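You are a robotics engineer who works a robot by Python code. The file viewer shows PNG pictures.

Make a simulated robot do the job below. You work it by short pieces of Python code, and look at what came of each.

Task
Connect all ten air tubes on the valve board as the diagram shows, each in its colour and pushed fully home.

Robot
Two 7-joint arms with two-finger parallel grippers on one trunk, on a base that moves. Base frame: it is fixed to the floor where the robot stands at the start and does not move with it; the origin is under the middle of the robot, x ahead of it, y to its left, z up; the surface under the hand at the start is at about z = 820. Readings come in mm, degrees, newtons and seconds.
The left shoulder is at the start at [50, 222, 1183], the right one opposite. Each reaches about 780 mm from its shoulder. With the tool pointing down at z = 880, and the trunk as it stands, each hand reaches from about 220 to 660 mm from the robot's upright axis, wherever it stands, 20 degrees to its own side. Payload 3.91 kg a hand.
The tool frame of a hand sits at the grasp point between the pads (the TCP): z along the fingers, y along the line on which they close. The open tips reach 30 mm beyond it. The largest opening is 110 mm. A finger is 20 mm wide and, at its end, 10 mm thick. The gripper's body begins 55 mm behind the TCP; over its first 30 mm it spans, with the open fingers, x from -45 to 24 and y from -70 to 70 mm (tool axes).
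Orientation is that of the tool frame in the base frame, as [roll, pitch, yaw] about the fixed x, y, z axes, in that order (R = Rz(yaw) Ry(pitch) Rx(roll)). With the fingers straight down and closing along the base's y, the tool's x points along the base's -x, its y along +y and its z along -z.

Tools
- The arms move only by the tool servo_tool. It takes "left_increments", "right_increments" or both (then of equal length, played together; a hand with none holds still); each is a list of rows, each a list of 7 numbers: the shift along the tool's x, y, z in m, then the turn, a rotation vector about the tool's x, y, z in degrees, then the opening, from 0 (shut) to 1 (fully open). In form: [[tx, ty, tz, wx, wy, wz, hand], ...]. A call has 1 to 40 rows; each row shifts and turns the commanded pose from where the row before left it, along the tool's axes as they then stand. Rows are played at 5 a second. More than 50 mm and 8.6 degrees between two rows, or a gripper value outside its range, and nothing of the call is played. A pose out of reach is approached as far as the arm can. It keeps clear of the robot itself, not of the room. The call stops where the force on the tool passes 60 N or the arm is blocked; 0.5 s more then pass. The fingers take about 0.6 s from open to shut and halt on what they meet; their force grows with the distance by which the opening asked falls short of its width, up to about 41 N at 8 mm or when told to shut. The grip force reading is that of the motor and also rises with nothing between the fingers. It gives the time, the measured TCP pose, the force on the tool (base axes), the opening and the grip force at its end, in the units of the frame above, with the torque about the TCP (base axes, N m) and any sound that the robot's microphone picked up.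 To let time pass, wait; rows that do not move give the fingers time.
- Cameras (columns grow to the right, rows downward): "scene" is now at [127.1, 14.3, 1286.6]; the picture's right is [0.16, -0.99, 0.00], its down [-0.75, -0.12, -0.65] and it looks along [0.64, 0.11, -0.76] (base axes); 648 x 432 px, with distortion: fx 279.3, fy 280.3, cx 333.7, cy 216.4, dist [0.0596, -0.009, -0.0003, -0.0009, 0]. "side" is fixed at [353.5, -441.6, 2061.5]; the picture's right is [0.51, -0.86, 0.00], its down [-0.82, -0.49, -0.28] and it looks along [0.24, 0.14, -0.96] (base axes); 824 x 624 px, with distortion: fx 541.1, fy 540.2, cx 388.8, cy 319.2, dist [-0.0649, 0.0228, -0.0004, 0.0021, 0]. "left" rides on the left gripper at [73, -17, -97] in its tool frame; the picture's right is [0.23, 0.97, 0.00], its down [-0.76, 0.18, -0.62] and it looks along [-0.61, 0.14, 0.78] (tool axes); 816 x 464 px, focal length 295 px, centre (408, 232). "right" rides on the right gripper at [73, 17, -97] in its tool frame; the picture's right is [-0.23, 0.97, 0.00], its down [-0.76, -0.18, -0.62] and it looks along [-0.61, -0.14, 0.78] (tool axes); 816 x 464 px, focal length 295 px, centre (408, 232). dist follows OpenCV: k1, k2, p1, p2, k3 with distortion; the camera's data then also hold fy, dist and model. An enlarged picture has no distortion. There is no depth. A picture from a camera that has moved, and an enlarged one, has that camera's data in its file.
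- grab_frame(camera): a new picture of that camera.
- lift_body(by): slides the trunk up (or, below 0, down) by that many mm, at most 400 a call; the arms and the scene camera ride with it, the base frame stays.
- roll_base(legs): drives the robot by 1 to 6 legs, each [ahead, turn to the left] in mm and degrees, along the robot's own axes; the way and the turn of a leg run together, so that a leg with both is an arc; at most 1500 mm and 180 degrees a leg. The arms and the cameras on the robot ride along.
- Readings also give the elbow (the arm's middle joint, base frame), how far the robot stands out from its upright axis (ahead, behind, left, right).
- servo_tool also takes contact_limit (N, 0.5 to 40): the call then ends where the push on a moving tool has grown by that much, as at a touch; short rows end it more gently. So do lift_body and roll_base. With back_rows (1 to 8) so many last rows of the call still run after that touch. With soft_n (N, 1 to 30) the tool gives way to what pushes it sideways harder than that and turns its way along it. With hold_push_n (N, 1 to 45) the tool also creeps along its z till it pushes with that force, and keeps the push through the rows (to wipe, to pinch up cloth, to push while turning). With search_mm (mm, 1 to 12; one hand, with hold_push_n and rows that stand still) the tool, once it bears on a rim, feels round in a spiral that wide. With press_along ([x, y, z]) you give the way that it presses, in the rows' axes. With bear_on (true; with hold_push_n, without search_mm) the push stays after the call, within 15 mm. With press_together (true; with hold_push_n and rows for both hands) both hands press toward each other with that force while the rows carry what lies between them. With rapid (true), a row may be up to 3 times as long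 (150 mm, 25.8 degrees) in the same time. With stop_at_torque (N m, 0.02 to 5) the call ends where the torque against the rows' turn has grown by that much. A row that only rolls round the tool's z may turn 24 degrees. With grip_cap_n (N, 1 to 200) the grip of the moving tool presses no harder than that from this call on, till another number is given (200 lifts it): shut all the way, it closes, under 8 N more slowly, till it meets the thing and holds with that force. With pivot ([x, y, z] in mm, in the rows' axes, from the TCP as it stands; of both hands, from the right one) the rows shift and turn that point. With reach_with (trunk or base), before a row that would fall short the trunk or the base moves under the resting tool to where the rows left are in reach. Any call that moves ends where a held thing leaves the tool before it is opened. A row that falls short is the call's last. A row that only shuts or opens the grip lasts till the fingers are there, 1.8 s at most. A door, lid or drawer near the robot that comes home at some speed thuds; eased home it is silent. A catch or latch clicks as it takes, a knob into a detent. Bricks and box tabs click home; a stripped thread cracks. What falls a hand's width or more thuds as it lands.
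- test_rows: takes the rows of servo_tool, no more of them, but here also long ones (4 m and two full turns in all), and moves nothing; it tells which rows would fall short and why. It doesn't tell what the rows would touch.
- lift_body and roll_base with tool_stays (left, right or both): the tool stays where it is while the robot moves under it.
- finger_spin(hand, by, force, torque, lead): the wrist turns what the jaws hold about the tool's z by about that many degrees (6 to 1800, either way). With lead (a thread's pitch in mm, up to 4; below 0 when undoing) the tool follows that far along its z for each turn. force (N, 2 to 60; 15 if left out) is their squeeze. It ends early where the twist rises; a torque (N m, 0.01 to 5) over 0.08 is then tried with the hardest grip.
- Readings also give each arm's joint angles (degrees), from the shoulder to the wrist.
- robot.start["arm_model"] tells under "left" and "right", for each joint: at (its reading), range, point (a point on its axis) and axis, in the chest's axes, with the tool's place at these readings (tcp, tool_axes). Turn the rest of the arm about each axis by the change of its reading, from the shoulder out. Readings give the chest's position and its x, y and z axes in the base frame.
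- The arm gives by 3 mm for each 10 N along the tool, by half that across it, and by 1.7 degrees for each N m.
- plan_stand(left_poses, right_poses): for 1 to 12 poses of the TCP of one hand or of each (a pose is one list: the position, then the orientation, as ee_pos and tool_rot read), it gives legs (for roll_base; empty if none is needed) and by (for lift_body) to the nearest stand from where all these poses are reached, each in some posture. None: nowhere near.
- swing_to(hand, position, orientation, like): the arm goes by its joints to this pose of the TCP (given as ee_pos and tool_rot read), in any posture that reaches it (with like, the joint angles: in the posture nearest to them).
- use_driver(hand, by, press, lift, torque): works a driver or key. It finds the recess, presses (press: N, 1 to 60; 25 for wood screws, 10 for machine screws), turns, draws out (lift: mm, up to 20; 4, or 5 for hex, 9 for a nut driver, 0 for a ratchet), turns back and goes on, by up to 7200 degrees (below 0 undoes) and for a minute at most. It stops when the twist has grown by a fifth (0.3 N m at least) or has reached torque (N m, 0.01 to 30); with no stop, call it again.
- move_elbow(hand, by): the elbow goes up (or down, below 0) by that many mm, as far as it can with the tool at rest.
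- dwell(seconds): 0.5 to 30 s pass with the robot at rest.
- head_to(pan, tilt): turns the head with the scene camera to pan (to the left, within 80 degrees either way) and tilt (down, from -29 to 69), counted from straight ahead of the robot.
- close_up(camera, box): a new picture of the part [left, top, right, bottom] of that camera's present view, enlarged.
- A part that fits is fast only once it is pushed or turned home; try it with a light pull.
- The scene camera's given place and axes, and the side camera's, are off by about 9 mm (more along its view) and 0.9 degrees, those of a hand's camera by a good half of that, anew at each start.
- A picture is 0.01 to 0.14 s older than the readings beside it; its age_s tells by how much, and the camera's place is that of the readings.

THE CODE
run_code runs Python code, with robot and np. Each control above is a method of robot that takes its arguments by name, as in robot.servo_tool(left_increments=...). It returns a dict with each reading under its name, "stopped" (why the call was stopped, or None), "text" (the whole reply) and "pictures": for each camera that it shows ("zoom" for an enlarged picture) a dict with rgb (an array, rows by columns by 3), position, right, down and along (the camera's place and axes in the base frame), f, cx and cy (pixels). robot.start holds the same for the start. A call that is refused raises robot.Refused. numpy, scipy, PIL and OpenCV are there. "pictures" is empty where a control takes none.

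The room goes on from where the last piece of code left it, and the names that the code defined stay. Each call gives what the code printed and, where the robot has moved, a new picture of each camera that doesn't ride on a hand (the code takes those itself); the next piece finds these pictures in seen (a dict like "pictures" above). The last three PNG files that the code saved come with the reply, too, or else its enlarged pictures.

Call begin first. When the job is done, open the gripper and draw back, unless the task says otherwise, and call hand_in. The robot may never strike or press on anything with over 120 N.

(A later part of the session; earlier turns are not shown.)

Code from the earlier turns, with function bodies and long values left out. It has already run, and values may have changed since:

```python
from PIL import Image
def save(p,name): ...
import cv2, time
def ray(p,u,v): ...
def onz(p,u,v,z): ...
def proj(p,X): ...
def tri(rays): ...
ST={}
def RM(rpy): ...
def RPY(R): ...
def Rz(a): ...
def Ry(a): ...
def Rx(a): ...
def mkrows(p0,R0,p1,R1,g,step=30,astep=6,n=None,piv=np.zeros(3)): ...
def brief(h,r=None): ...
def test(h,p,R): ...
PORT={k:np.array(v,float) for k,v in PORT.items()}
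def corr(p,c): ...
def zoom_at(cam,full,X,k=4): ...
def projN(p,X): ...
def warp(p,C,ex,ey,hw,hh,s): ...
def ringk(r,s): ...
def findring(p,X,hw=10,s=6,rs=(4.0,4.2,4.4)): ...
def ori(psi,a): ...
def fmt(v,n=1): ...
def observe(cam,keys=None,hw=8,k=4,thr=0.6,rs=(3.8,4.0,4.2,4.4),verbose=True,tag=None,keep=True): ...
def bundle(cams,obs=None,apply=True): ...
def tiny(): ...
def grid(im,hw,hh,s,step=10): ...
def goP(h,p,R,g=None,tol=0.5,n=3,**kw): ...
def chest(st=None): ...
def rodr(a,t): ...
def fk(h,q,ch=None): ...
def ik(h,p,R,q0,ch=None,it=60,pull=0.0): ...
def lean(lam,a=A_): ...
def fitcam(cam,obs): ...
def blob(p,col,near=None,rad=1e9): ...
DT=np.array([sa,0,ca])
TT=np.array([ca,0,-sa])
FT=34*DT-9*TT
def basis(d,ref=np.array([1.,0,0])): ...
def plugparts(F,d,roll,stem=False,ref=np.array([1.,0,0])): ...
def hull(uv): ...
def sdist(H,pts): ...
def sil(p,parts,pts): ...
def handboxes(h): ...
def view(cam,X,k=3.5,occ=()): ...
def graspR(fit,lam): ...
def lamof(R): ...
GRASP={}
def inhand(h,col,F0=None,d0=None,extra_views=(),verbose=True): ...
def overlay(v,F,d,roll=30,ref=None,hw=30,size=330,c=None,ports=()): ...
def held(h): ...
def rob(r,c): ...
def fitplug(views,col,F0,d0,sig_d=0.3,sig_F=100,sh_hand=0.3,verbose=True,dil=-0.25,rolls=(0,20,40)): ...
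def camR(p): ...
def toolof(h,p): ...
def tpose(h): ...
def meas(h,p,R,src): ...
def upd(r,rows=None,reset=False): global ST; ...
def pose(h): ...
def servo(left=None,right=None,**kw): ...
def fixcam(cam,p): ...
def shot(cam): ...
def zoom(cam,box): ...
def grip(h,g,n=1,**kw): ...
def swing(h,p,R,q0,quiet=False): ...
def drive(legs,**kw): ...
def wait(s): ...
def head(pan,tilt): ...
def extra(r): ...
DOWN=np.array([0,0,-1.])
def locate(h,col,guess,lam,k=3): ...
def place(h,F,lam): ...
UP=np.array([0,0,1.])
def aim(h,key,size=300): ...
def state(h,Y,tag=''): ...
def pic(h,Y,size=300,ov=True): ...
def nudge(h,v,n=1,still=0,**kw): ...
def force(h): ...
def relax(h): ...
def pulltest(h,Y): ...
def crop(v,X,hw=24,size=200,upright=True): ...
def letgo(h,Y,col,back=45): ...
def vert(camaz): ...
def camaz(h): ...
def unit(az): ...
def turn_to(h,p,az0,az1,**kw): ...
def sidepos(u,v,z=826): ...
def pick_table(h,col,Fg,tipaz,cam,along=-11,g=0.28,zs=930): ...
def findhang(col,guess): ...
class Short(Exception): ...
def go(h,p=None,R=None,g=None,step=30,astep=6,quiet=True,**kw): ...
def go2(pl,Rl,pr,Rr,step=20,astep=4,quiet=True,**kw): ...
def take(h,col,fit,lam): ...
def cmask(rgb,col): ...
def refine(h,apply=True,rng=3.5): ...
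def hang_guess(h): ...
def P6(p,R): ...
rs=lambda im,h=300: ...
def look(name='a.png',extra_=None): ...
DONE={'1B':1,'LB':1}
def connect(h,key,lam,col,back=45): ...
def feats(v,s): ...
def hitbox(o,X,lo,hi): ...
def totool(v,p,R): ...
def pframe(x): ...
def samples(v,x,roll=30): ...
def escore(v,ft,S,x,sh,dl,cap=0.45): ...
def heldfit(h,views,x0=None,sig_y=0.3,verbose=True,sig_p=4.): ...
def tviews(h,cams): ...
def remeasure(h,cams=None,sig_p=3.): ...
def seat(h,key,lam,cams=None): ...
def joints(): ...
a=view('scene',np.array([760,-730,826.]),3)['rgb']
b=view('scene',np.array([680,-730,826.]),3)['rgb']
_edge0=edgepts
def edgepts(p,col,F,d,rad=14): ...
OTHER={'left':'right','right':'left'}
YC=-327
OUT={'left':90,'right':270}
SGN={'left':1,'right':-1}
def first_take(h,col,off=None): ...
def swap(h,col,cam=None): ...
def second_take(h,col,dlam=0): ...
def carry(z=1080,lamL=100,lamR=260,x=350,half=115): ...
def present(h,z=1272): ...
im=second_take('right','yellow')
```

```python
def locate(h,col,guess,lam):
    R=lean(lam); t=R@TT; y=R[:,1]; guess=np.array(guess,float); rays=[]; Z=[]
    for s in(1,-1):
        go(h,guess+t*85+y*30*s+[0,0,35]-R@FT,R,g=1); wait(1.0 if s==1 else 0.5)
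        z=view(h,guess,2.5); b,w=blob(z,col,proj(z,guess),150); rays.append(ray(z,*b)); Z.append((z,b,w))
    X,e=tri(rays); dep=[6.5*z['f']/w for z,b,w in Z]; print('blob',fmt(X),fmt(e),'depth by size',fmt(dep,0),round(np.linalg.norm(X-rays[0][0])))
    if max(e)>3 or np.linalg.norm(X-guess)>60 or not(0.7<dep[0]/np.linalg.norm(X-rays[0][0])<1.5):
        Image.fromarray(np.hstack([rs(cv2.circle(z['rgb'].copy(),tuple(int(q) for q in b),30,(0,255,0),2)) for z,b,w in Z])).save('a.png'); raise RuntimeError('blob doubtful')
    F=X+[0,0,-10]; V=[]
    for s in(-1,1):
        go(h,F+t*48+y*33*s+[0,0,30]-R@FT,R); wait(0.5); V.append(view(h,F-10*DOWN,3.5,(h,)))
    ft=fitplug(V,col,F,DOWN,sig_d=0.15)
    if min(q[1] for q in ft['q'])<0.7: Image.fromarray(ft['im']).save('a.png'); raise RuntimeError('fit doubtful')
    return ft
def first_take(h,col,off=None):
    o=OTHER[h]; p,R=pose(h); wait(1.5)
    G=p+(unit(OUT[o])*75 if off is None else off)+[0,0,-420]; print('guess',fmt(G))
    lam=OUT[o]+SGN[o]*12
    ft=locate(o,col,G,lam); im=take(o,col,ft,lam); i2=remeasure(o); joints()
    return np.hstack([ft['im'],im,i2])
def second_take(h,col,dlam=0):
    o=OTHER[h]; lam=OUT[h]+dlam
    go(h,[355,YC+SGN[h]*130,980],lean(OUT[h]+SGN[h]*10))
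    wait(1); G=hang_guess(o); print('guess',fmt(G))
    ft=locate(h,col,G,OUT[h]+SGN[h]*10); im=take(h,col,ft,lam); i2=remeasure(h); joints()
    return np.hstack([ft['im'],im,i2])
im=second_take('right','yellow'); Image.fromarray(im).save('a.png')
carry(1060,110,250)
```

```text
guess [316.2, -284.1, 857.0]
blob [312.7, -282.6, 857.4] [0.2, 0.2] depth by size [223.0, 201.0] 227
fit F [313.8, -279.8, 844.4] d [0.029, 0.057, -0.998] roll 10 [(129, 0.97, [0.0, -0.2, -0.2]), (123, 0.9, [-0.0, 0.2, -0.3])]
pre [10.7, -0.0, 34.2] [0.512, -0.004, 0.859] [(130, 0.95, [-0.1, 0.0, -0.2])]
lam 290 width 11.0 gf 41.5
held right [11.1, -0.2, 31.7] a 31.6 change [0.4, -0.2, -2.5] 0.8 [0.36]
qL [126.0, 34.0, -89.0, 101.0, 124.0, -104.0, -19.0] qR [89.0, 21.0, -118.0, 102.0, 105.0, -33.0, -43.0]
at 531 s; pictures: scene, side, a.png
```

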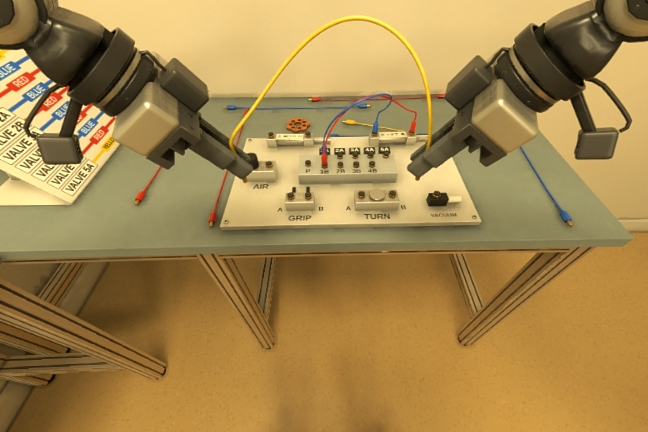

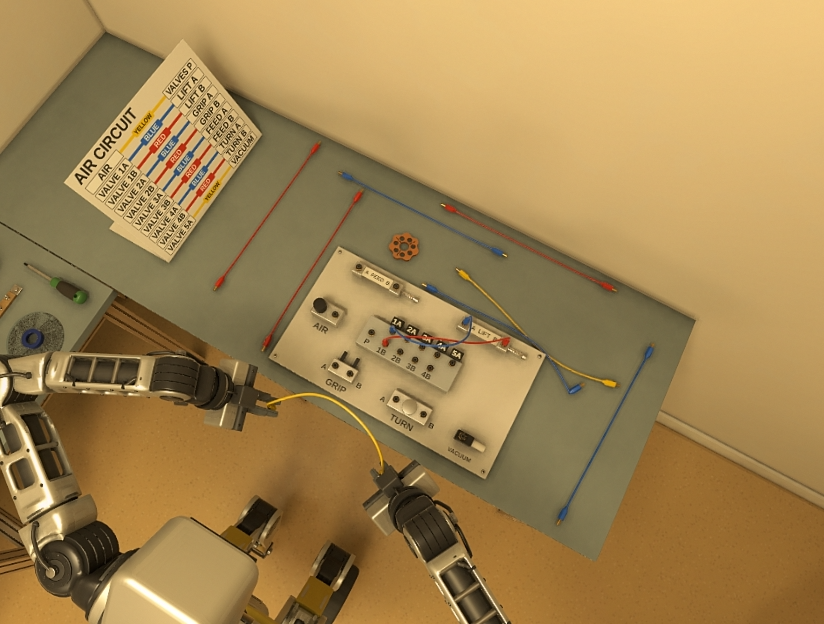

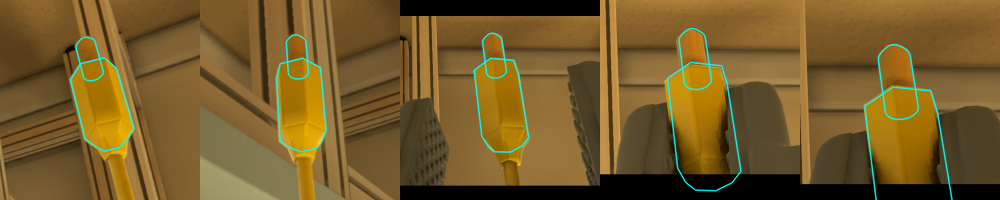

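```python
drive([[155,0]]); head(10,52)
i1=remeasure('left',['left','right']); i2=remeasure('right',['right','left'])
go2(*place('left',[560,-60,1020],125),*place('right',[560,-264,1010],215),step=15,astep=3)
go2(*place('left',[600,-75,975],130),*place('right',PORT['P']+[-8,0,45],200),step=10,astep=3); joints()
wait(1); look(extra_=np.hstack([i1,i2]))
```

```text
base [113.7, -328.5, 1.0] None
held left [10.1, 0.1, 33.4] a 33.0 change [0.2, 0.0, -0.7] -0.5 [0.36, 0.3]
held right [11.2, -0.2, 31.6] a 31.1 change [0.1, 0.0, -0.1] -0.6 [0.35, 0.32]
qL [96.0, 68.0, -100.0, 106.0, 99.0, -52.0, -16.0] qR [112.0, 0.0, -127.0, 97.0, 71.0, -46.0, 90.0]
at 541 s; pictures: scene, side, a.png
```

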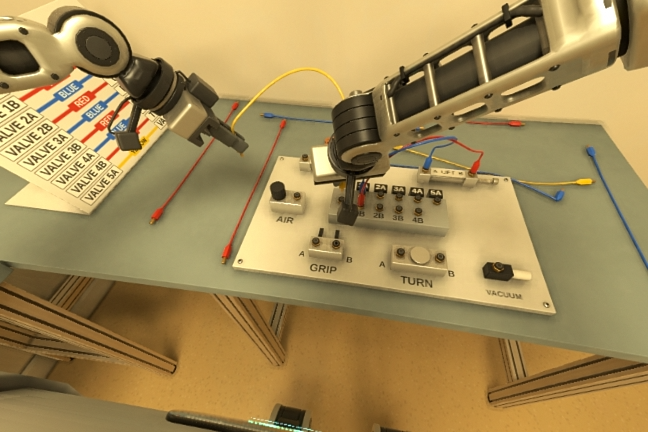

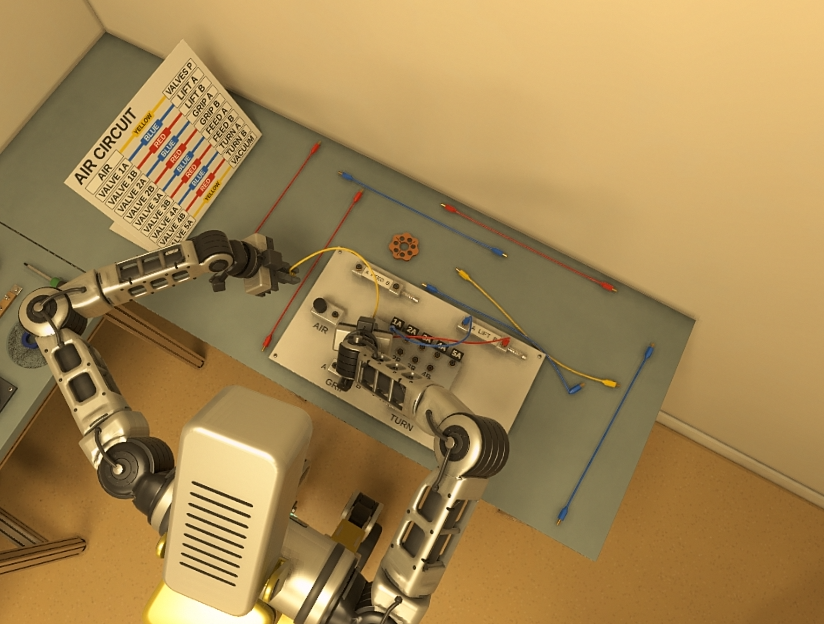

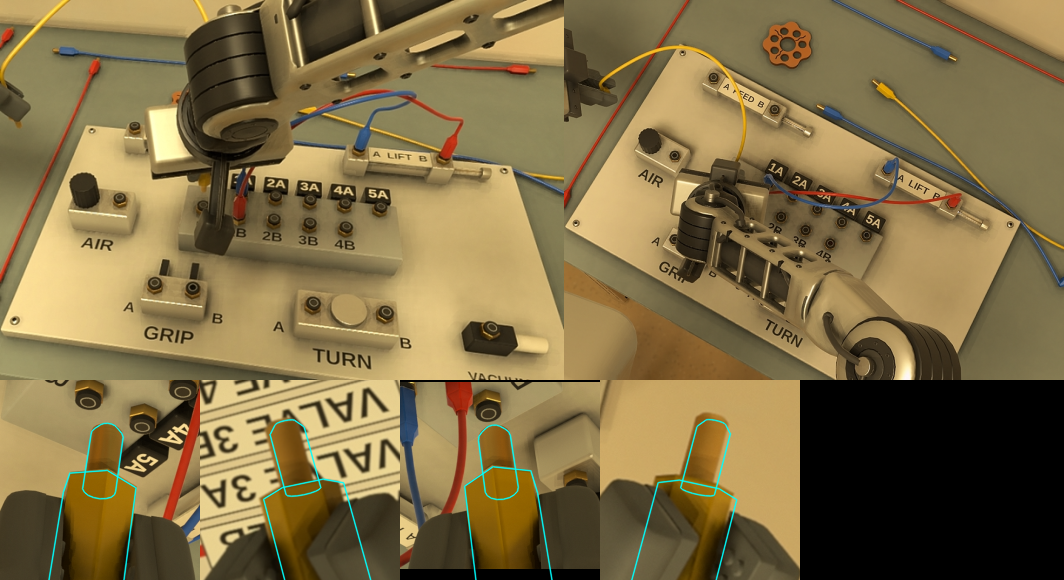

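```python
i1=connect('right','P',200,'yellow')
go('right',[480,-400,1020],lean(230),step=15)
go('left',*place('left',PORT['AIR']+[-10,15,70],165),step=12,astep=3)
go('left',*place('left',PORT['AIR']+[0,0,42],183),step=8,astep=3); joints()
wait(1); look(extra_=np.hstack([i1,rs(view('left',PORT['AIR']+UP*15,3)['rgb'],200)]))
```

```text
held right [11.0, -0.2, 32.0] a 31.9 change [-0.1, 0.0, 0.4] 0.8 [0.33]
P ring score 0.81 off [-0.4, 0.3] tip-ring [0.7, -0.4, 9.2]
P ring score 0.63 off [-0.5, 0.4] tip-ring [0.3, -0.4, 5.1]
  ['the right tool went since the first touch: [-0.2, -0.1, -6.2]', 'heard: snap']
in face-port [1.0, -1.0, -0.5] F [-1.7, -1.0, 2.5] M [-0.06, 0.11, -0.03] w 11.0 | stopped in row 3 (right hand): it sank and bears again, or is held fro
pull [-0.4, -0.9, -8.4] push [-4.2, -1.7, 6.7]
relaxed face-port [0.4, -0.4, 0.0] F [1.8, 2.3, 2.6] M [0.04, -0.01, 0.01] w 11.0 | 
qL [89.0, 43.0, -103.0, 118.0, 49.0, -73.0, 86.0] qR [125.0, 41.0, -126.0, 134.0, 78.0, -42.0, 48.0]
at 572 s; pictures: scene, side, a.png
```

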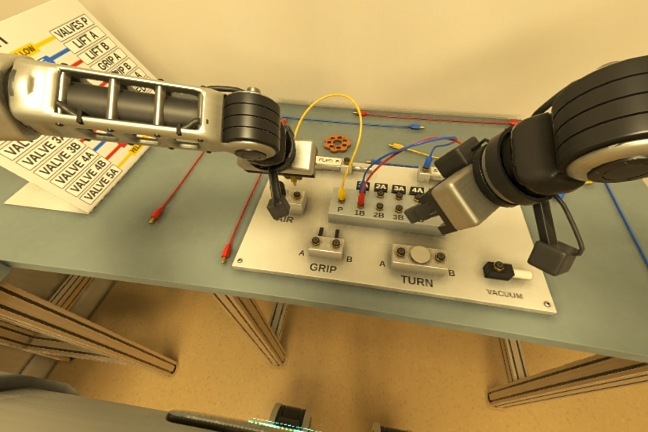

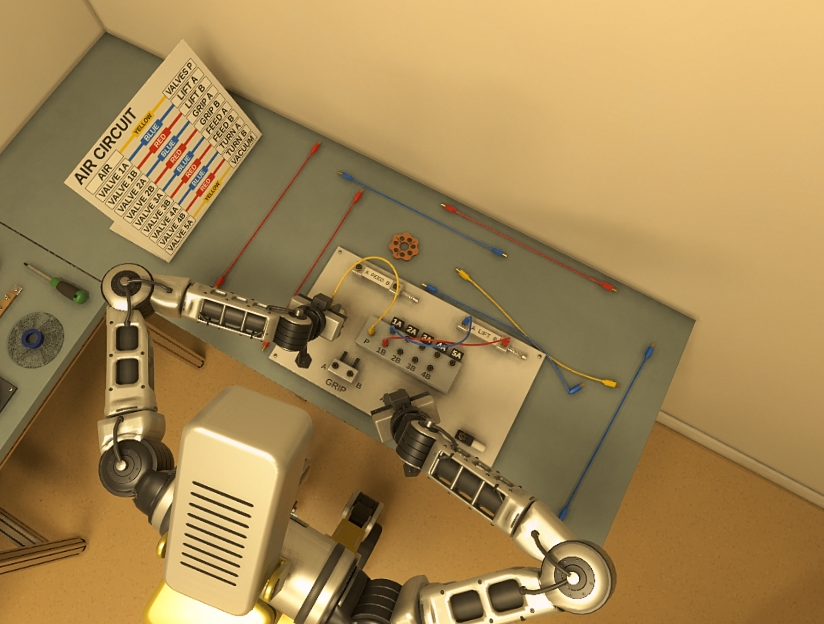

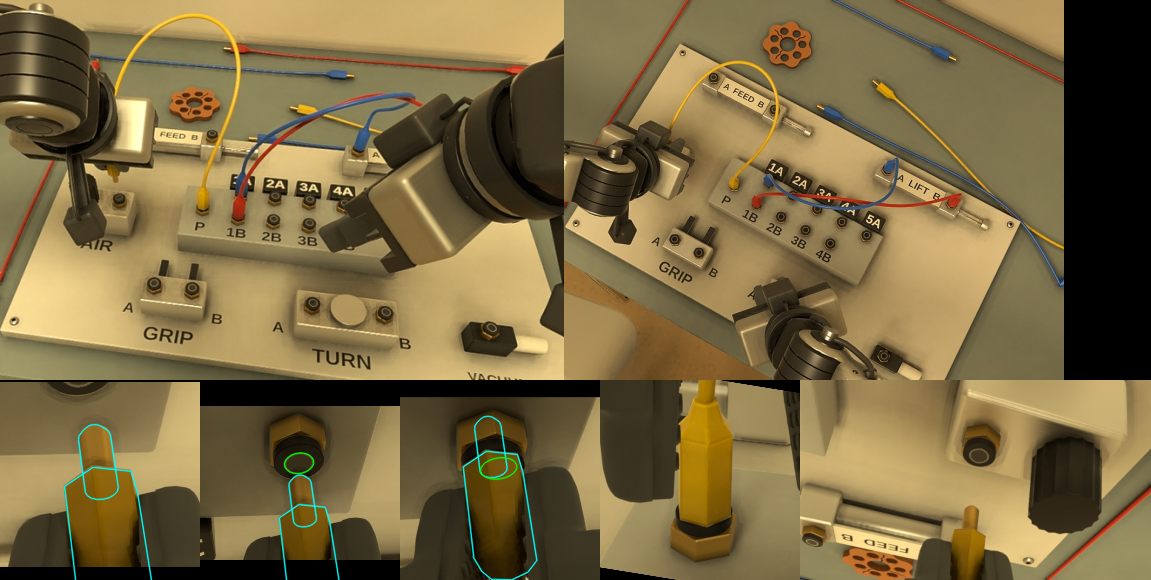

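```python
i1=connect('left','AIR',187,'yellow')
go('left',[490,-120,1030],lean(150,25),step=15)
go('right',[490,-520,1050],lean(255,25),step=15)
wait(1); look(extra_=i1)
```

```text
held left [10.0, 0.1, 34.0] a 33.8 change [-0.1, -0.0, 0.6] 0.8 [0.35]
AIR ring score 0.86 off [2.6, 0.5] tip-ring [-2.3, -0.6, 9.1]
AIR ring score 0.65 off [3.3, 0.9] tip-ring [-0.7, -0.5, 4.9]
  ['the left tool went since the first touch: [-1.9, 0.3, -12.4]', 'heard: snap']
in face-port [-2.4, 0.2, 0.3] F [-0.5, -0.1, 1.7] M [-0.02, 0.14, 0.0] w 10.9 | stopped in row 3 (left hand): it sank and bears again, or is held from
pull [-2.4, -1.9, -6.0] push [-4.5, 0.8, 8.9]
relaxed face-port [-2.0, 0.4, 0.8] F [2.9, -0.3, 1.2] M [-0.03, -0.05, -0.05] w 10.9 |
at 596 s; pictures: scene, side, a.png
```

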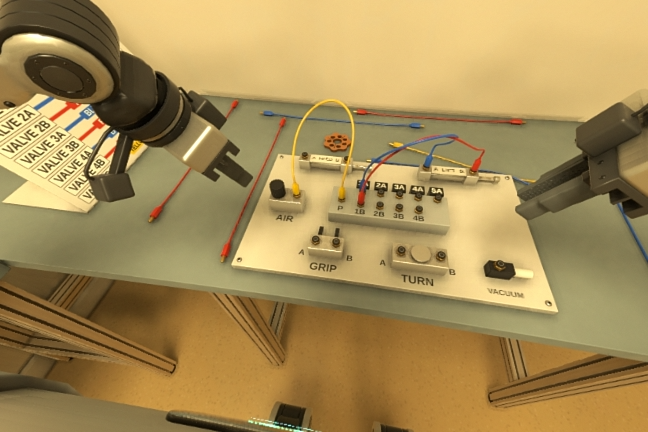

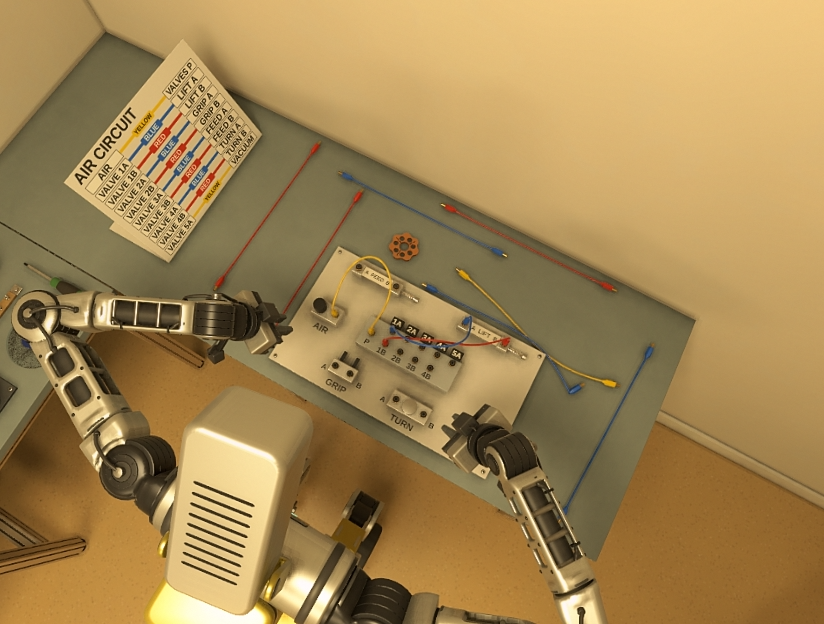

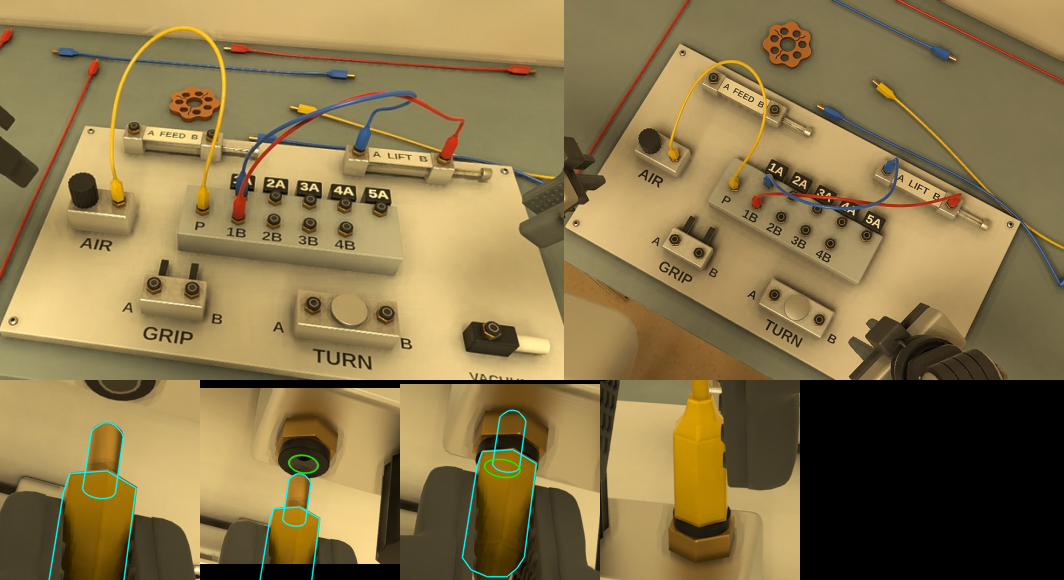

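```python
def aim(h,key,size=300):
    X=PORT[key]; v=view(h,X+UP*6,5)
    sc,Y,r=findring(v,X,hw=5,rs=(3.8,4.0,4.2)); u=Y-v['position']; u/=np.linalg.norm(u); Y=Y+u*((X-Y)@u)
    F_,d_,y_=held(h); tip=F_+13*d_
    print(key,'ring %.2f'%sc,'off',fmt(Y-X),'tip-ring',fmt(tip-Y))
    return sc,Y,overlay(v,F_,d_,30,y_,size=size,hw=26,c=(tip+Y)/2+UP*3,ports=[Y])
def tmask(rgb,col):
    r,g,b=[rgb[...,i].astype(np.float32) for i in range(3)]
    if col=='red': return (r>1.8*g+5)&(r>50)
    if col=='blue': return (b>0.42*(r+g)+1)&(b>25)
    if col=='yellow': return (b<0.33*g)&(g>0.62*r)&(g<0.9*r)&(r>120)
def vox(views,name='a.png',need=None):
    g=np.stack(np.meshgrid(np.arange(400,860,2.5),np.arange(-640,-60,2.5),np.arange(892,1100,2.5),indexing='ij'),-1).reshape(-1,3)
    s=1.6; im=np.full((int(460*s),int(580*s),3),235,np.uint8); px=lambda X:(int((-60-X[1])*s),int((860-X[0])*s)); out={}
    for k,X in PORT.items(): cv2.circle(im,px(X),9,(0,0,0),-1 if k in DONE else 1); cv2.putText(im,k,(px(X)[0]-10,px(X)[1]+22),0,0.4,(0,0,0),1)
    for col,c in(('red',(220,30,30)),('blue',(30,70,220)),('yellow',(200,150,0))):
        P=g
        for v in views:
            m=cv2.dilate(tmask(v['rgb'],col).astype(np.uint8),np.ones((3,3),np.uint8),iterations=max(1,int(1.5*v['f']/np.linalg.norm(v['position']-[620,-340,950]))))
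            uv=np.round(projN(v,P)).astype(int); H,W=m.shape; ok=(uv[:,0]>=0)&(uv[:,0]<W)&(uv[:,1]>=0)&(uv[:,1]<H)
            hit=np.zeros(len(P),bool); hit[ok]=m[uv[ok,1],uv[ok,0]]>0
            if v['cam'] in('left','right'): hit|=~ok
            P=P[hit]
        out[col]=P; lab=[]
        for X in P: cv2.circle(im,px(X),1,c,-1)
        for X in P[np.argsort(P[:,2])]:
            if all(np.linalg.norm(X-q)>32 for q in lab): lab.append(X)
        for X in lab: cv2.putText(im,'%d'%(P[np.linalg.norm(P-X,axis=1)<6][:,2].mean()-876),(px(X)[0]+4,px(X)[1]-3),0,0.42,tuple(int(q*.6) for q in c),1)
    Image.fromarray(im).save(name); return out
Cb=np.array([630,-340,930.])
vs=[view('side',Cb,2.6),view('scene',Cb,1.7)]
head(-25,40); vs.append(view('scene',Cb,1.5)); head(5,52)
VX=vox(vs)
```

```text
at 599 s; pictures: scene, side, a.png
```

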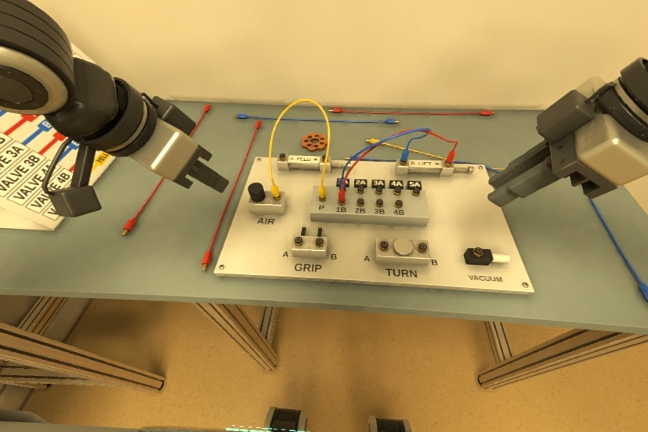

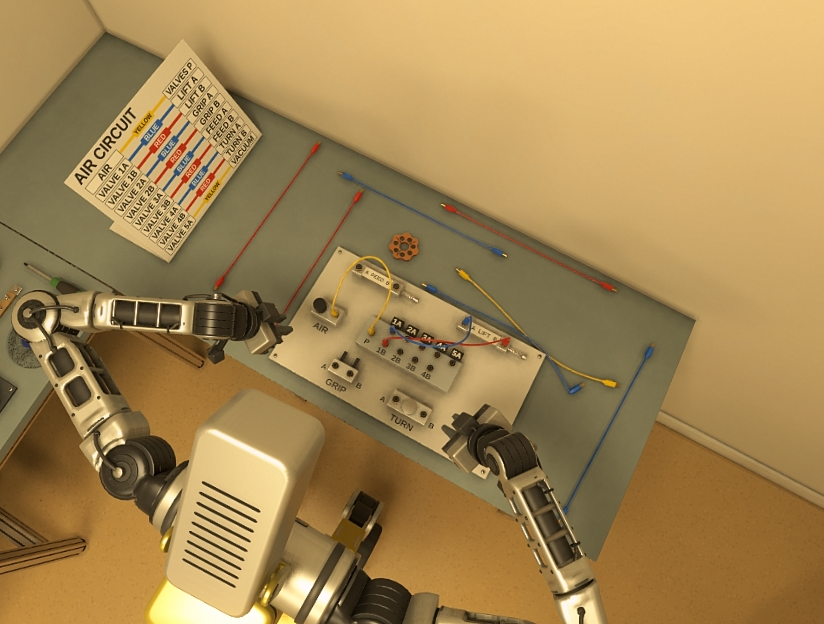

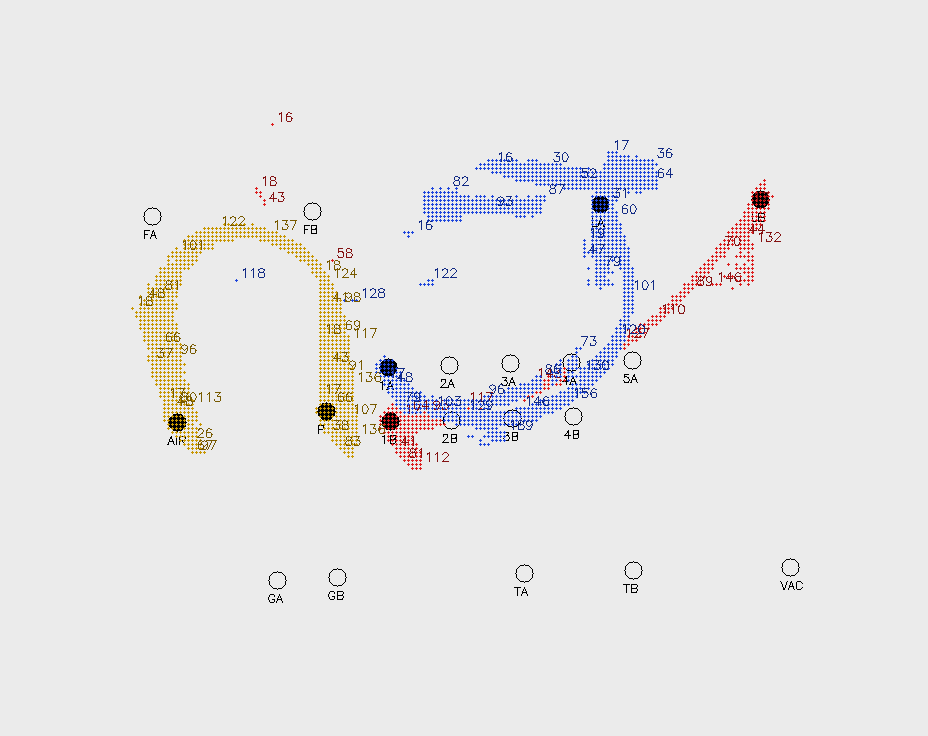

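```python
go2([560,-110,1070],vert(170),[560,-560,1060],lean(260,25))
drive([[-100,0]])
Fg=sidepos(264,346); print(Fg, sidepos(219,286), [fmt(sidepos(*q,0)) for q in((680,419),(820,488))],[fmt(sidepos(*q,820)) for q in((690,317),(400,177))])
im=pick_table('left','red',Fg,183,183); joints(); Image.fromarray(im).save('a.png')
go('left',[455,-45,950],step=12); go('left',[480,-20,1130],step=18); go('left',[440,-20,1275],step=18); joints()
```

```text
base [15.3, -332.2, 0.9] None
[455.7 -57.5 826. ] [522.9 120.8 826. ] [[1090.6, -1322.5, 0.0], [1122.3, -1892.7, 0.0]] [[1040.6, -899.9, 820.0], [1005.8, -104.9, 820.0]]
blob [470.6, -58.0, 826.0]
fit F [458.2, -59.3, 825.3] d [-0.994, -0.109, 0.007] roll 30 [(155, 0.9, [0.0, 0.1, -0.2])]
left pos [468.7, -57.0, 865.4] rot [180.0, 0.0, -173.5] F [-0.8, -0.8, 0.0] w 30.6 gf 0.1 stop stopped in row 5 (left hand): the force on the tool changed by as much as was asked; the commanded pose now lies on the row's line, as far along as the tool got
  >> stopped in row 5 (left hand): the force on the tool changed by as much as was asked; the commanded pose now lies on the row's line, as far along as the tool got
width 0.0 31.9 [-0.3, -0.2, -0.6]
qL [86.0, 50.0, -108.0, 94.0, 86.0, -69.0, 50.0] qR [121.0, 62.0, -119.0, 104.0, 121.0, -67.0, -46.0]
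qL [141.0, 45.0, -114.0, 77.0, 121.0, -112.0, 36.0] qR [120.0, 62.0, -119.0, 104.0, 121.0, -67.0, -46.0]
at 614 s; pictures: scene, side, a.png
```

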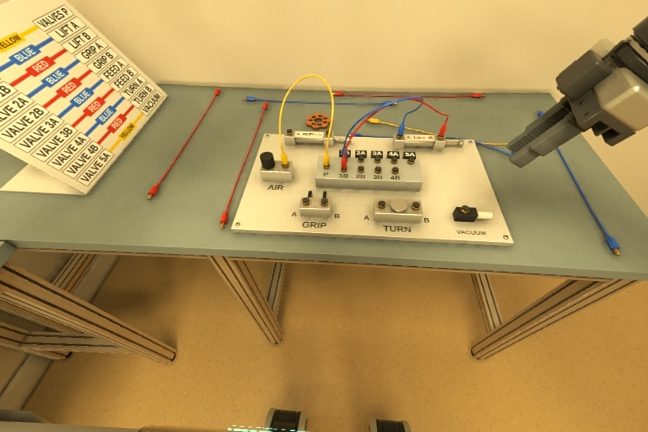

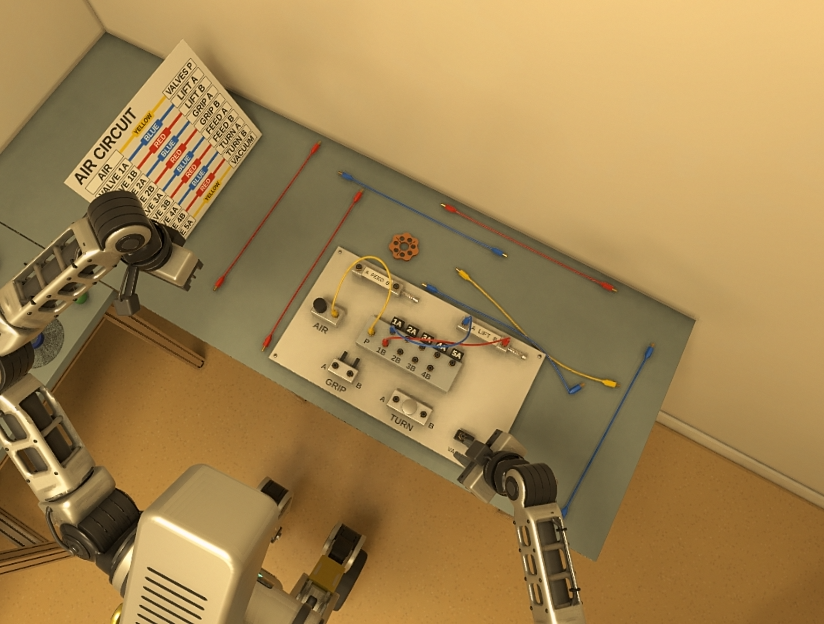

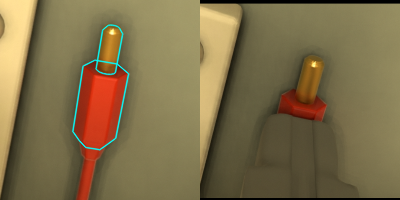

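```python
def pick_table(h,col,Fg,tipaz,cam,along=-11,g=0.26,zs=930,side=0):
    Fg=np.array(Fg,float); d=unit(tipaz); R=vert(cam); off=R[:,0]*15
    go(h,[*(Fg-11*d+off)[:2],zs],R,g=0.7)
    f=shot(h); z=zoom_at(h,f,Fg-11*d,3); b,w=blob(z,col,proj(z,Fg-11*d),110); X=onz(z,*b,826); F0=X+11*d; print('blob',fmt(X))
    ft=fitplug([view(h,X,4,(h,))],col,F0,d,sig_d=0.15,sig_F=1.5)
    if ft['q'][0][1]<0.75: Image.fromarray(ft['im']).save('a.png'); raise RuntimeError('bad fit')
    v=shot(h); F=ft['F']; F=v['position']+(F-v['position'])*(826-v['position'][2])/(F[2]-v['position'][2])
    az=np.degrees(np.arctan2(ft['d'][1],ft['d'][0])); daz=(az-tipaz+180)%360-180; R=vert(cam+daz); T=F+along*unit(az)+side*unit(az+90)
    go(h,[T[0],T[1],875],R,g=g,step=15)
    r=go(h,[T[0],T[1],852],R,step=4,contact_limit=5)
    if r['stopped'] and pose(h)[0][2]>854.5: save(view(h,F,4),'a.png'); raise RuntimeError('touched early')
    grip(h,0); print('width',ST[h+'_gripper_width'],ST[h+'_grip_force'],ST[h+'_contact_force'])
    im=np.hstack([ft['im'],crop(view(h,F,4),F,30,200,False)])
    if ST[h+'_gripper_width']<3: Image.fromarray(im).save('a.png'); raise RuntimeError('empty')
    return im
im=pick_table('left','red',[458,-59,826],186,186,along=12,g=0.14,side=-1); joints(); Image.fromarray(im).save('a.png')
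go('left',[450,-35,950],step=12); go('left',[470,0,1130],step=18); go('left',[440,0,1275],step=18); joints(); wait(1)
```

```text
blob [469.7, -57.3, 826.0]
fit F [457.4, -58.6, 825.4] d [-0.994, -0.112, 0.014] roll 31 [(155, 0.92, [-0.0, 0.1, -0.2])]
width 4.3 41.0 [-0.3, -0.1, 0.1]
qL [94.0, 50.0, -123.0, 98.0, 88.0, -60.0, 54.0] qR [121.0, 62.0, -120.0, 104.0, 121.0, -67.0, -46.0]
qL [142.0, 47.0, -115.0, 76.0, 120.0, -113.0, 33.0] qR [121.0, 62.0, -120.0, 104.0, 121.0, -67.0, -46.0]
at 629 s; pictures: scene, side, a.png
```

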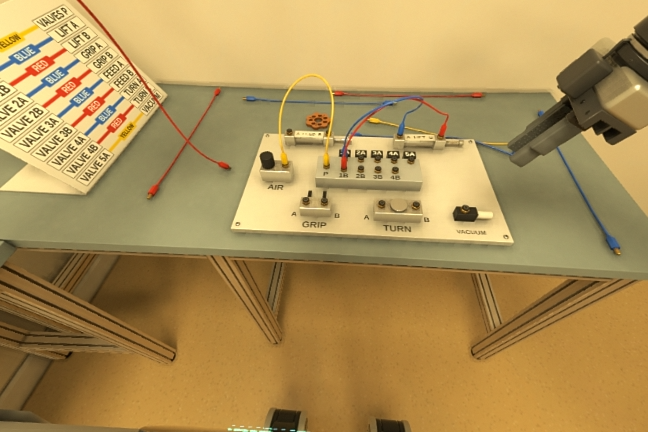

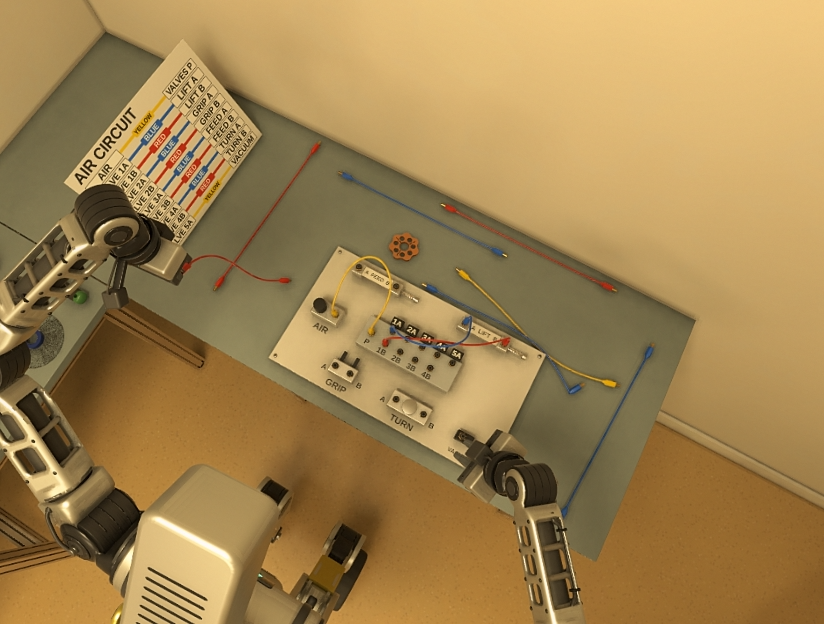

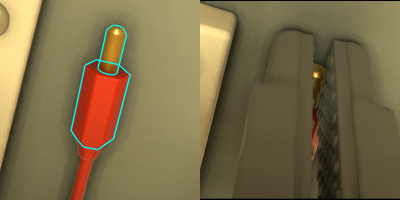

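```python
drive([[-62,0]]); head(0,50)
go('left',[330,-30,1285],vert(160),step=12,astep=3); joints()
go('left',[310,-110,1285],vert(110),step=12,astep=3)
go('left',present('left',1280),vert(92),step=12,astep=3); joints()
go('right',[365,-480,1000],lean(260)); wait(2)
```

```text
base [-47.7, -330.9, 0.8] None
qL [147.0, 50.0, -112.0, 87.0, 125.0, -114.0, 17.0] qR [121.0, 62.0, -120.0, 104.0, 121.0, -67.0, -46.0]
qL [138.0, 30.0, -97.0, 90.0, 132.0, -106.0, -24.0] qR [121.0, 62.0, -120.0, 104.0, 121.0, -67.0, -46.0]
at 644 s; pictures: scene, side
```

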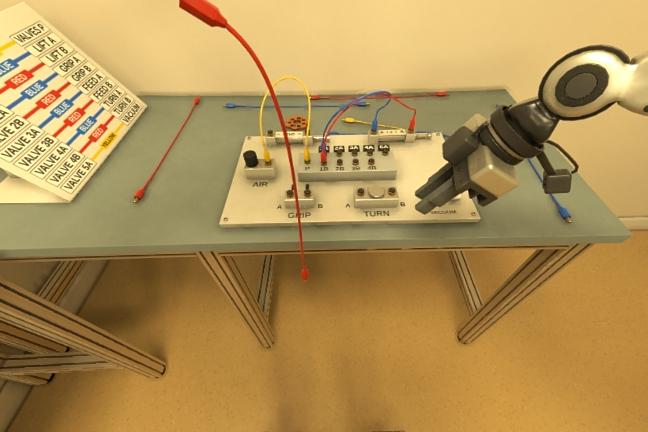

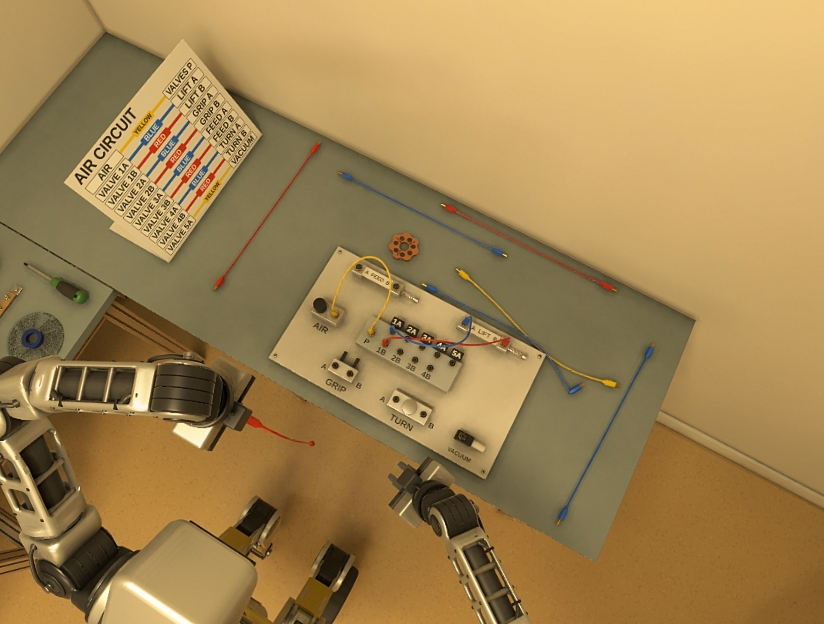

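```python
im1=first_take('left','red',off=np.array([0,-85,0]))
swap('left','red')
im2=second_take('left','red',dlam=-10)
Image.fromarray(np.vstack([im1,im2])).save('a.png')
carry(1060,110,255)
```

```text
guess [315.3, -296.9, 859.6]
blob [317.4, -288.7, 820.4] [0.2, 0.2] depth by size [264.0, 228.0] 255
fit F [316.4, -288.9, 808.9] d [-0.013, 0.009, -1.0] roll 50 [(224, 1.0, [-0.0, -0.5, -0.2]), (218, 0.98, [0.0, 0.5, -0.2])]
pre [9.4, -0.0, 33.7] [0.499, -0.006, 0.867] [(182, 0.97, [-0.0, -0.1, -0.3])]
lam 250 width 10.8 gf 41.0
held right [7.8, -0.1, 35.7] a 31.0 change [-1.7, -0.1, 2.0] 1.1 [0.35]
qL [138.0, 30.0, -98.0, 91.0, 132.0, -105.0, -24.0] qR [82.0, 23.0, -117.0, 110.0, 53.0, -38.0, 36.0]
qL [118.0, 48.0, -110.0, 108.0, 108.0, -86.0, -35.0] qR [136.0, 33.0, -101.0, 100.0, 130.0, -98.0, -23.0]
guess [315.1, -370.2, 856.8]
blob [311.2, -355.4, 860.6] [2.4, 2.4] depth by size [205.0, 228.0] 222
fit F [311.0, -359.3, 850.9] d [0.023, 0.127, -0.992] roll 26 [(204, 1.0, [-0.4, 0.9, -0.3]), (199, 0.96, [0.4, -0.9, -0.3])]
pre [6.1, -1.0, 32.9] [0.494, 0.003, 0.869] [(159, 0.92, [0.1, -0.2, -0.4])]
pre [7.9, -0.7, 33.5] [0.52, 0.0, 0.854] [(154, 0.84, [0.2, -0.3, -0.5])]
lam 94 width 10.7 gf 40.8
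held left [2.9, -0.1, 35.8] a 27.9 change [-5.0, -0.1, 2.3] -3.4 [0.29]
qL [92.0, 19.0, -116.0, 110.0, 77.0, -43.0, 8.0] qR [137.0, 33.0, -102.0, 100.0, 131.0, -98.0, -24.0]
at 691 s; pictures: scene, side, a.png
```

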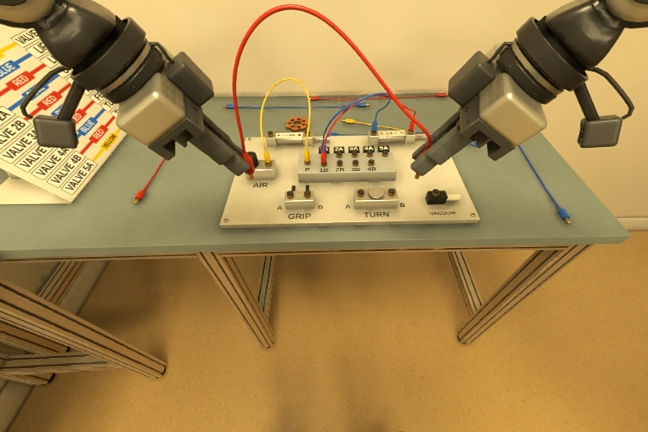

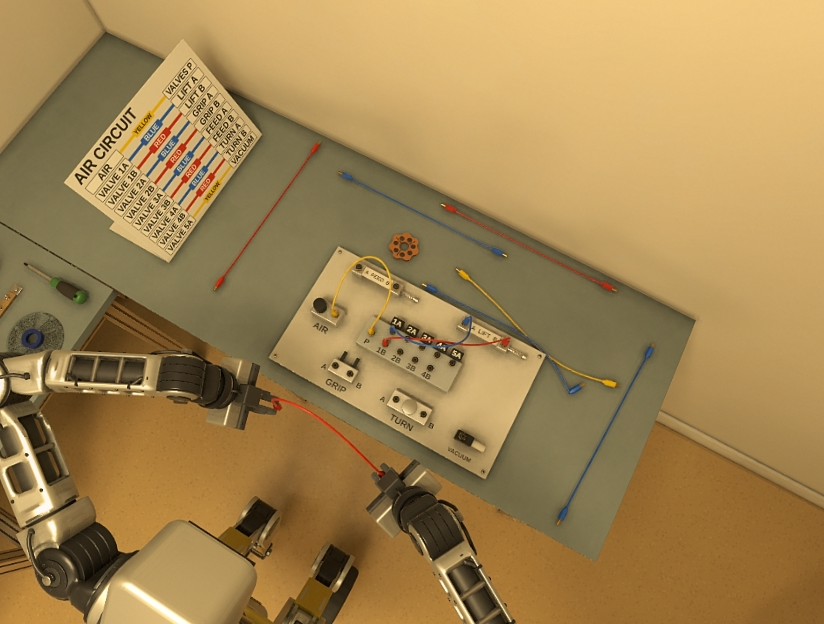

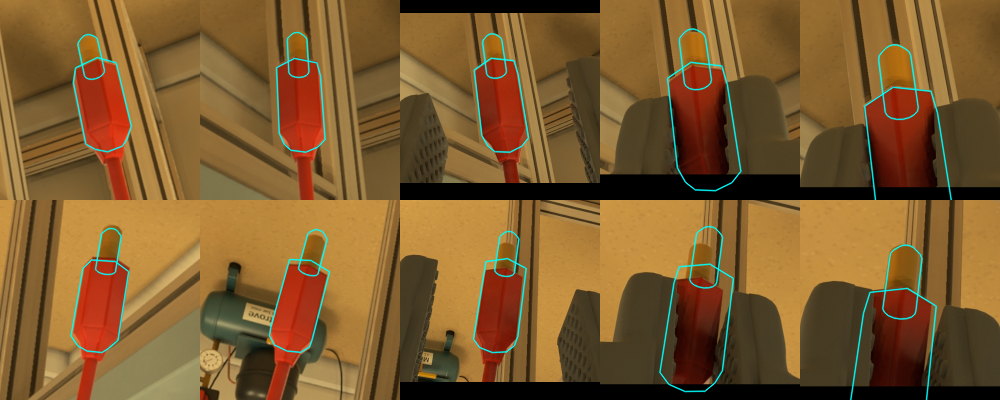

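```python
drive([[155,0]]); head(0,55)
i1=remeasure('left',['left','right']); i2=remeasure('right',['right','left'])
go2(*place('left',[470,-210,1000],130),*place('right',[510,-410,950],260),step=15,astep=3)
go2(*place('left',[490,-190,965],140),*place('right',[560,-372,922],258),step=10,astep=3)
go('right',*place('right',PORT['2B']+[-2,-2,36],258),step=6,contact_limit=6); joints()
wait(1); look(extra_=np.hstack([i1,i2,rs(view('right',PORT['2B']+UP*20,2.5)['rgb'],200)]))
```

```text
base [106.8, -326.2, 0.8] None
held left [-0.2, 0.0, 42.3] a 29.1 change [-3.2, 0.1, 6.5] 1.2 [0.34, 0.35]
held right [8.2, -0.2, 34.7] a 30.0 change [0.4, -0.0, -0.9] -1.0 [0.34, 0.34]
qL [109.0, 60.0, -116.0, 137.0, 70.0, -54.0, 42.0] qR [96.0, 30.0, -113.0, 92.0, 107.0, -42.0, -23.0]
at 702 s; pictures: scene, side, a.png
```

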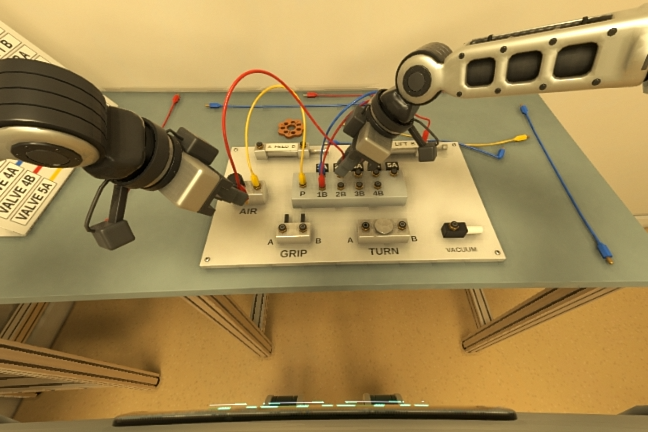

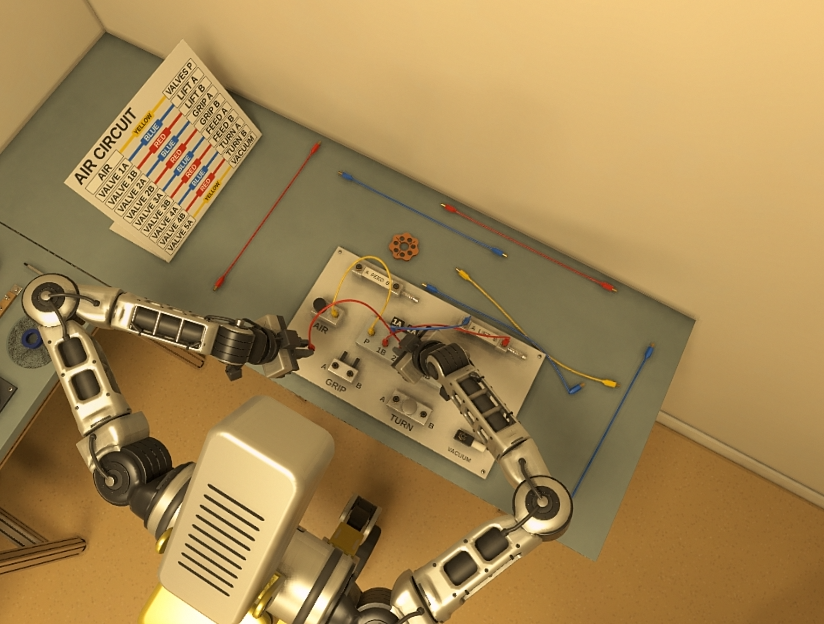

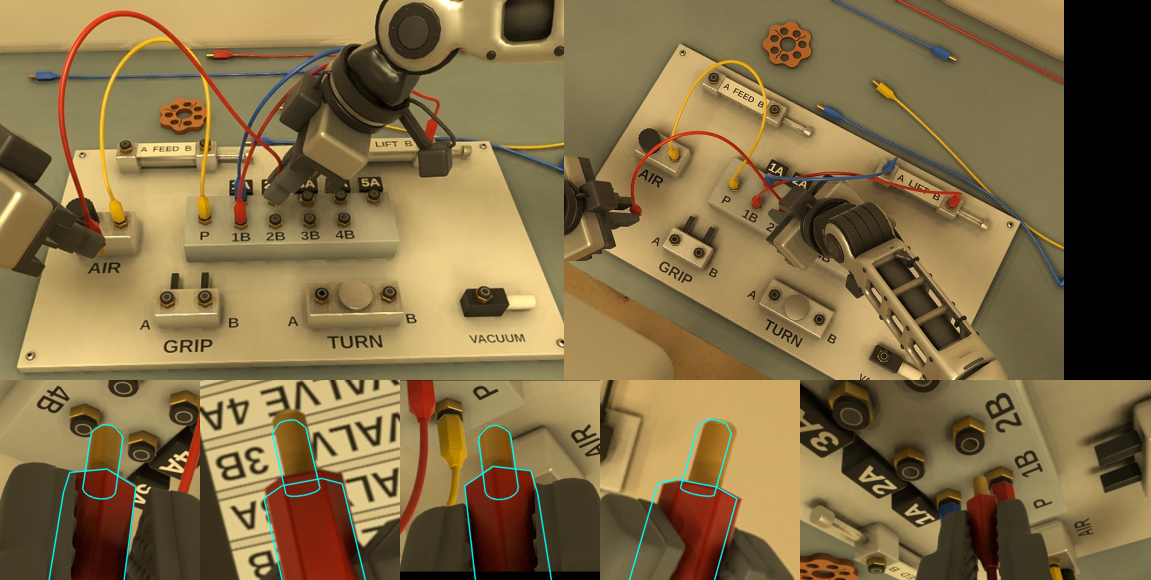

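```python
def take(h,col,fit,lam):
    f=dict(fit); t=graspR(fit,lam)@TT; t[2]=0; t/=np.linalg.norm(t); k=fit['d']@t
    Rg=graspR(fit,lam)
    if k>-0.03: Rg=Rg@Ry(-np.degrees(k+0.03))
    dt0=Rg.T@fit['d']; want=FT-11*DT+11*dt0; pg=fit['F']-Rg@want; print('grasp a %.1f'%np.degrees(np.arctan2(dt0[0],dt0[2])))
    go(h,pg+t*42,Rg); go(h,pg+t*40,Rg,g=0.36); go(h,pg,Rg,step=10)
    for i in range(3):
        v=view(h,fit['F']-10*fit['d'],4,(h,)); f2=fitplug([v],col,fit['F'],fit['d'],sig_d=0.03,sig_F=np.array([4,4,0.6]),rolls=(fit['roll'],),verbose=False,sh_hand=0.1)
        p,R=pose(h); Ft=R.T@(f2['F']-p); dt=R.T@f2['d']; print('pre',fmt(Ft),fmt(dt,3),f2['q'],'moved',fmt(f2['F']-fit['F']))
        e=Ft-want
        if f2['q'][0][1]<0.75 or f2['q'][0][0]<60 or np.linalg.norm(e)>10:
            Image.fromarray(f2['im']).save('a.png'); raise RuntimeError('bad fit')
        if np.linalg.norm(e)<1.8 or i==2: break
        go(h,p+R@e,R); wait(0.5)
    grip(h,0); Ft[1]=0; dt[1]=0; GRASP[h]=(Ft,dt/np.linalg.norm(dt))
    print('lam',round(lamof(R)),'width',ST[h+'_gripper_width'],'gf',ST[h+'_grip_force'])
    F_,d_,y_=held(h); v=view(h,F_,5); F_,d_,y_=held(h)
    return np.hstack([f2['im'],overlay(v,F_,d_,30,y_,size=200,hw=22)])
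Rt=lean(90)@Ry(-5); print((Rt.T@DOWN), np.degrees(np.arctan2(*(Rt.T@DOWN)[[0,2]])))
i1=connect('right','2B',258,'red')
go('right',[540,-440,935],lean(255,35),step=12)
go('left',*place('left',PORT['GB']+[0,0,45],160),step=10,astep=3); joints()
i2=remeasure('left',['left','right'])
look(extra_=np.hstack([i1,i2]))
```

```text
[ 0.6 -0.   0.8] 35.0
held right [8.0, -0.2, 35.3] a 30.9 change [-0.3, -0.0, 0.6] 1.0 [0.34]
2B ring 0.86 off [0.9, -0.6, -0.3] tip-ring [-1.1, 0.9, 9.6]
2B ring 0.66 off [0.4, -0.2, -0.1] tip-ring [0.4, -0.2, 4.8]
  ['the right tool went since the first touch: [0.4, -0.4, -6.4]', 'heard: snap']
in face-port [-1.2, 1.0, -0.3] F [-1.3, -0.6, 2.1] M [0.0, 0.08, 0.02] w 10.8 | stopped in row 3 (right hand): it sank and bears again, or is held fro
pull [1.2, -0.8, -7.7] push [-5.6, -3.3, 3.9]
relaxed face-port [-1.4, 1.1, -0.4] F [0.7, 2.0, 3.1] M [0.01, -0.02, -0.02] w 10.8 | 
qL [96.0, 32.0, -112.0, 131.0, 51.0, -70.0, 89.0] qR [94.0, 52.0, -114.0, 111.0, 99.0, -37.0, -24.0]
held left [-0.4, 0.1, 42.8] a 28.5 change [-0.2, 0.0, 0.5] -0.6 [0.31, 0.35]
at 727 s; pictures: scene, side, a.png
```

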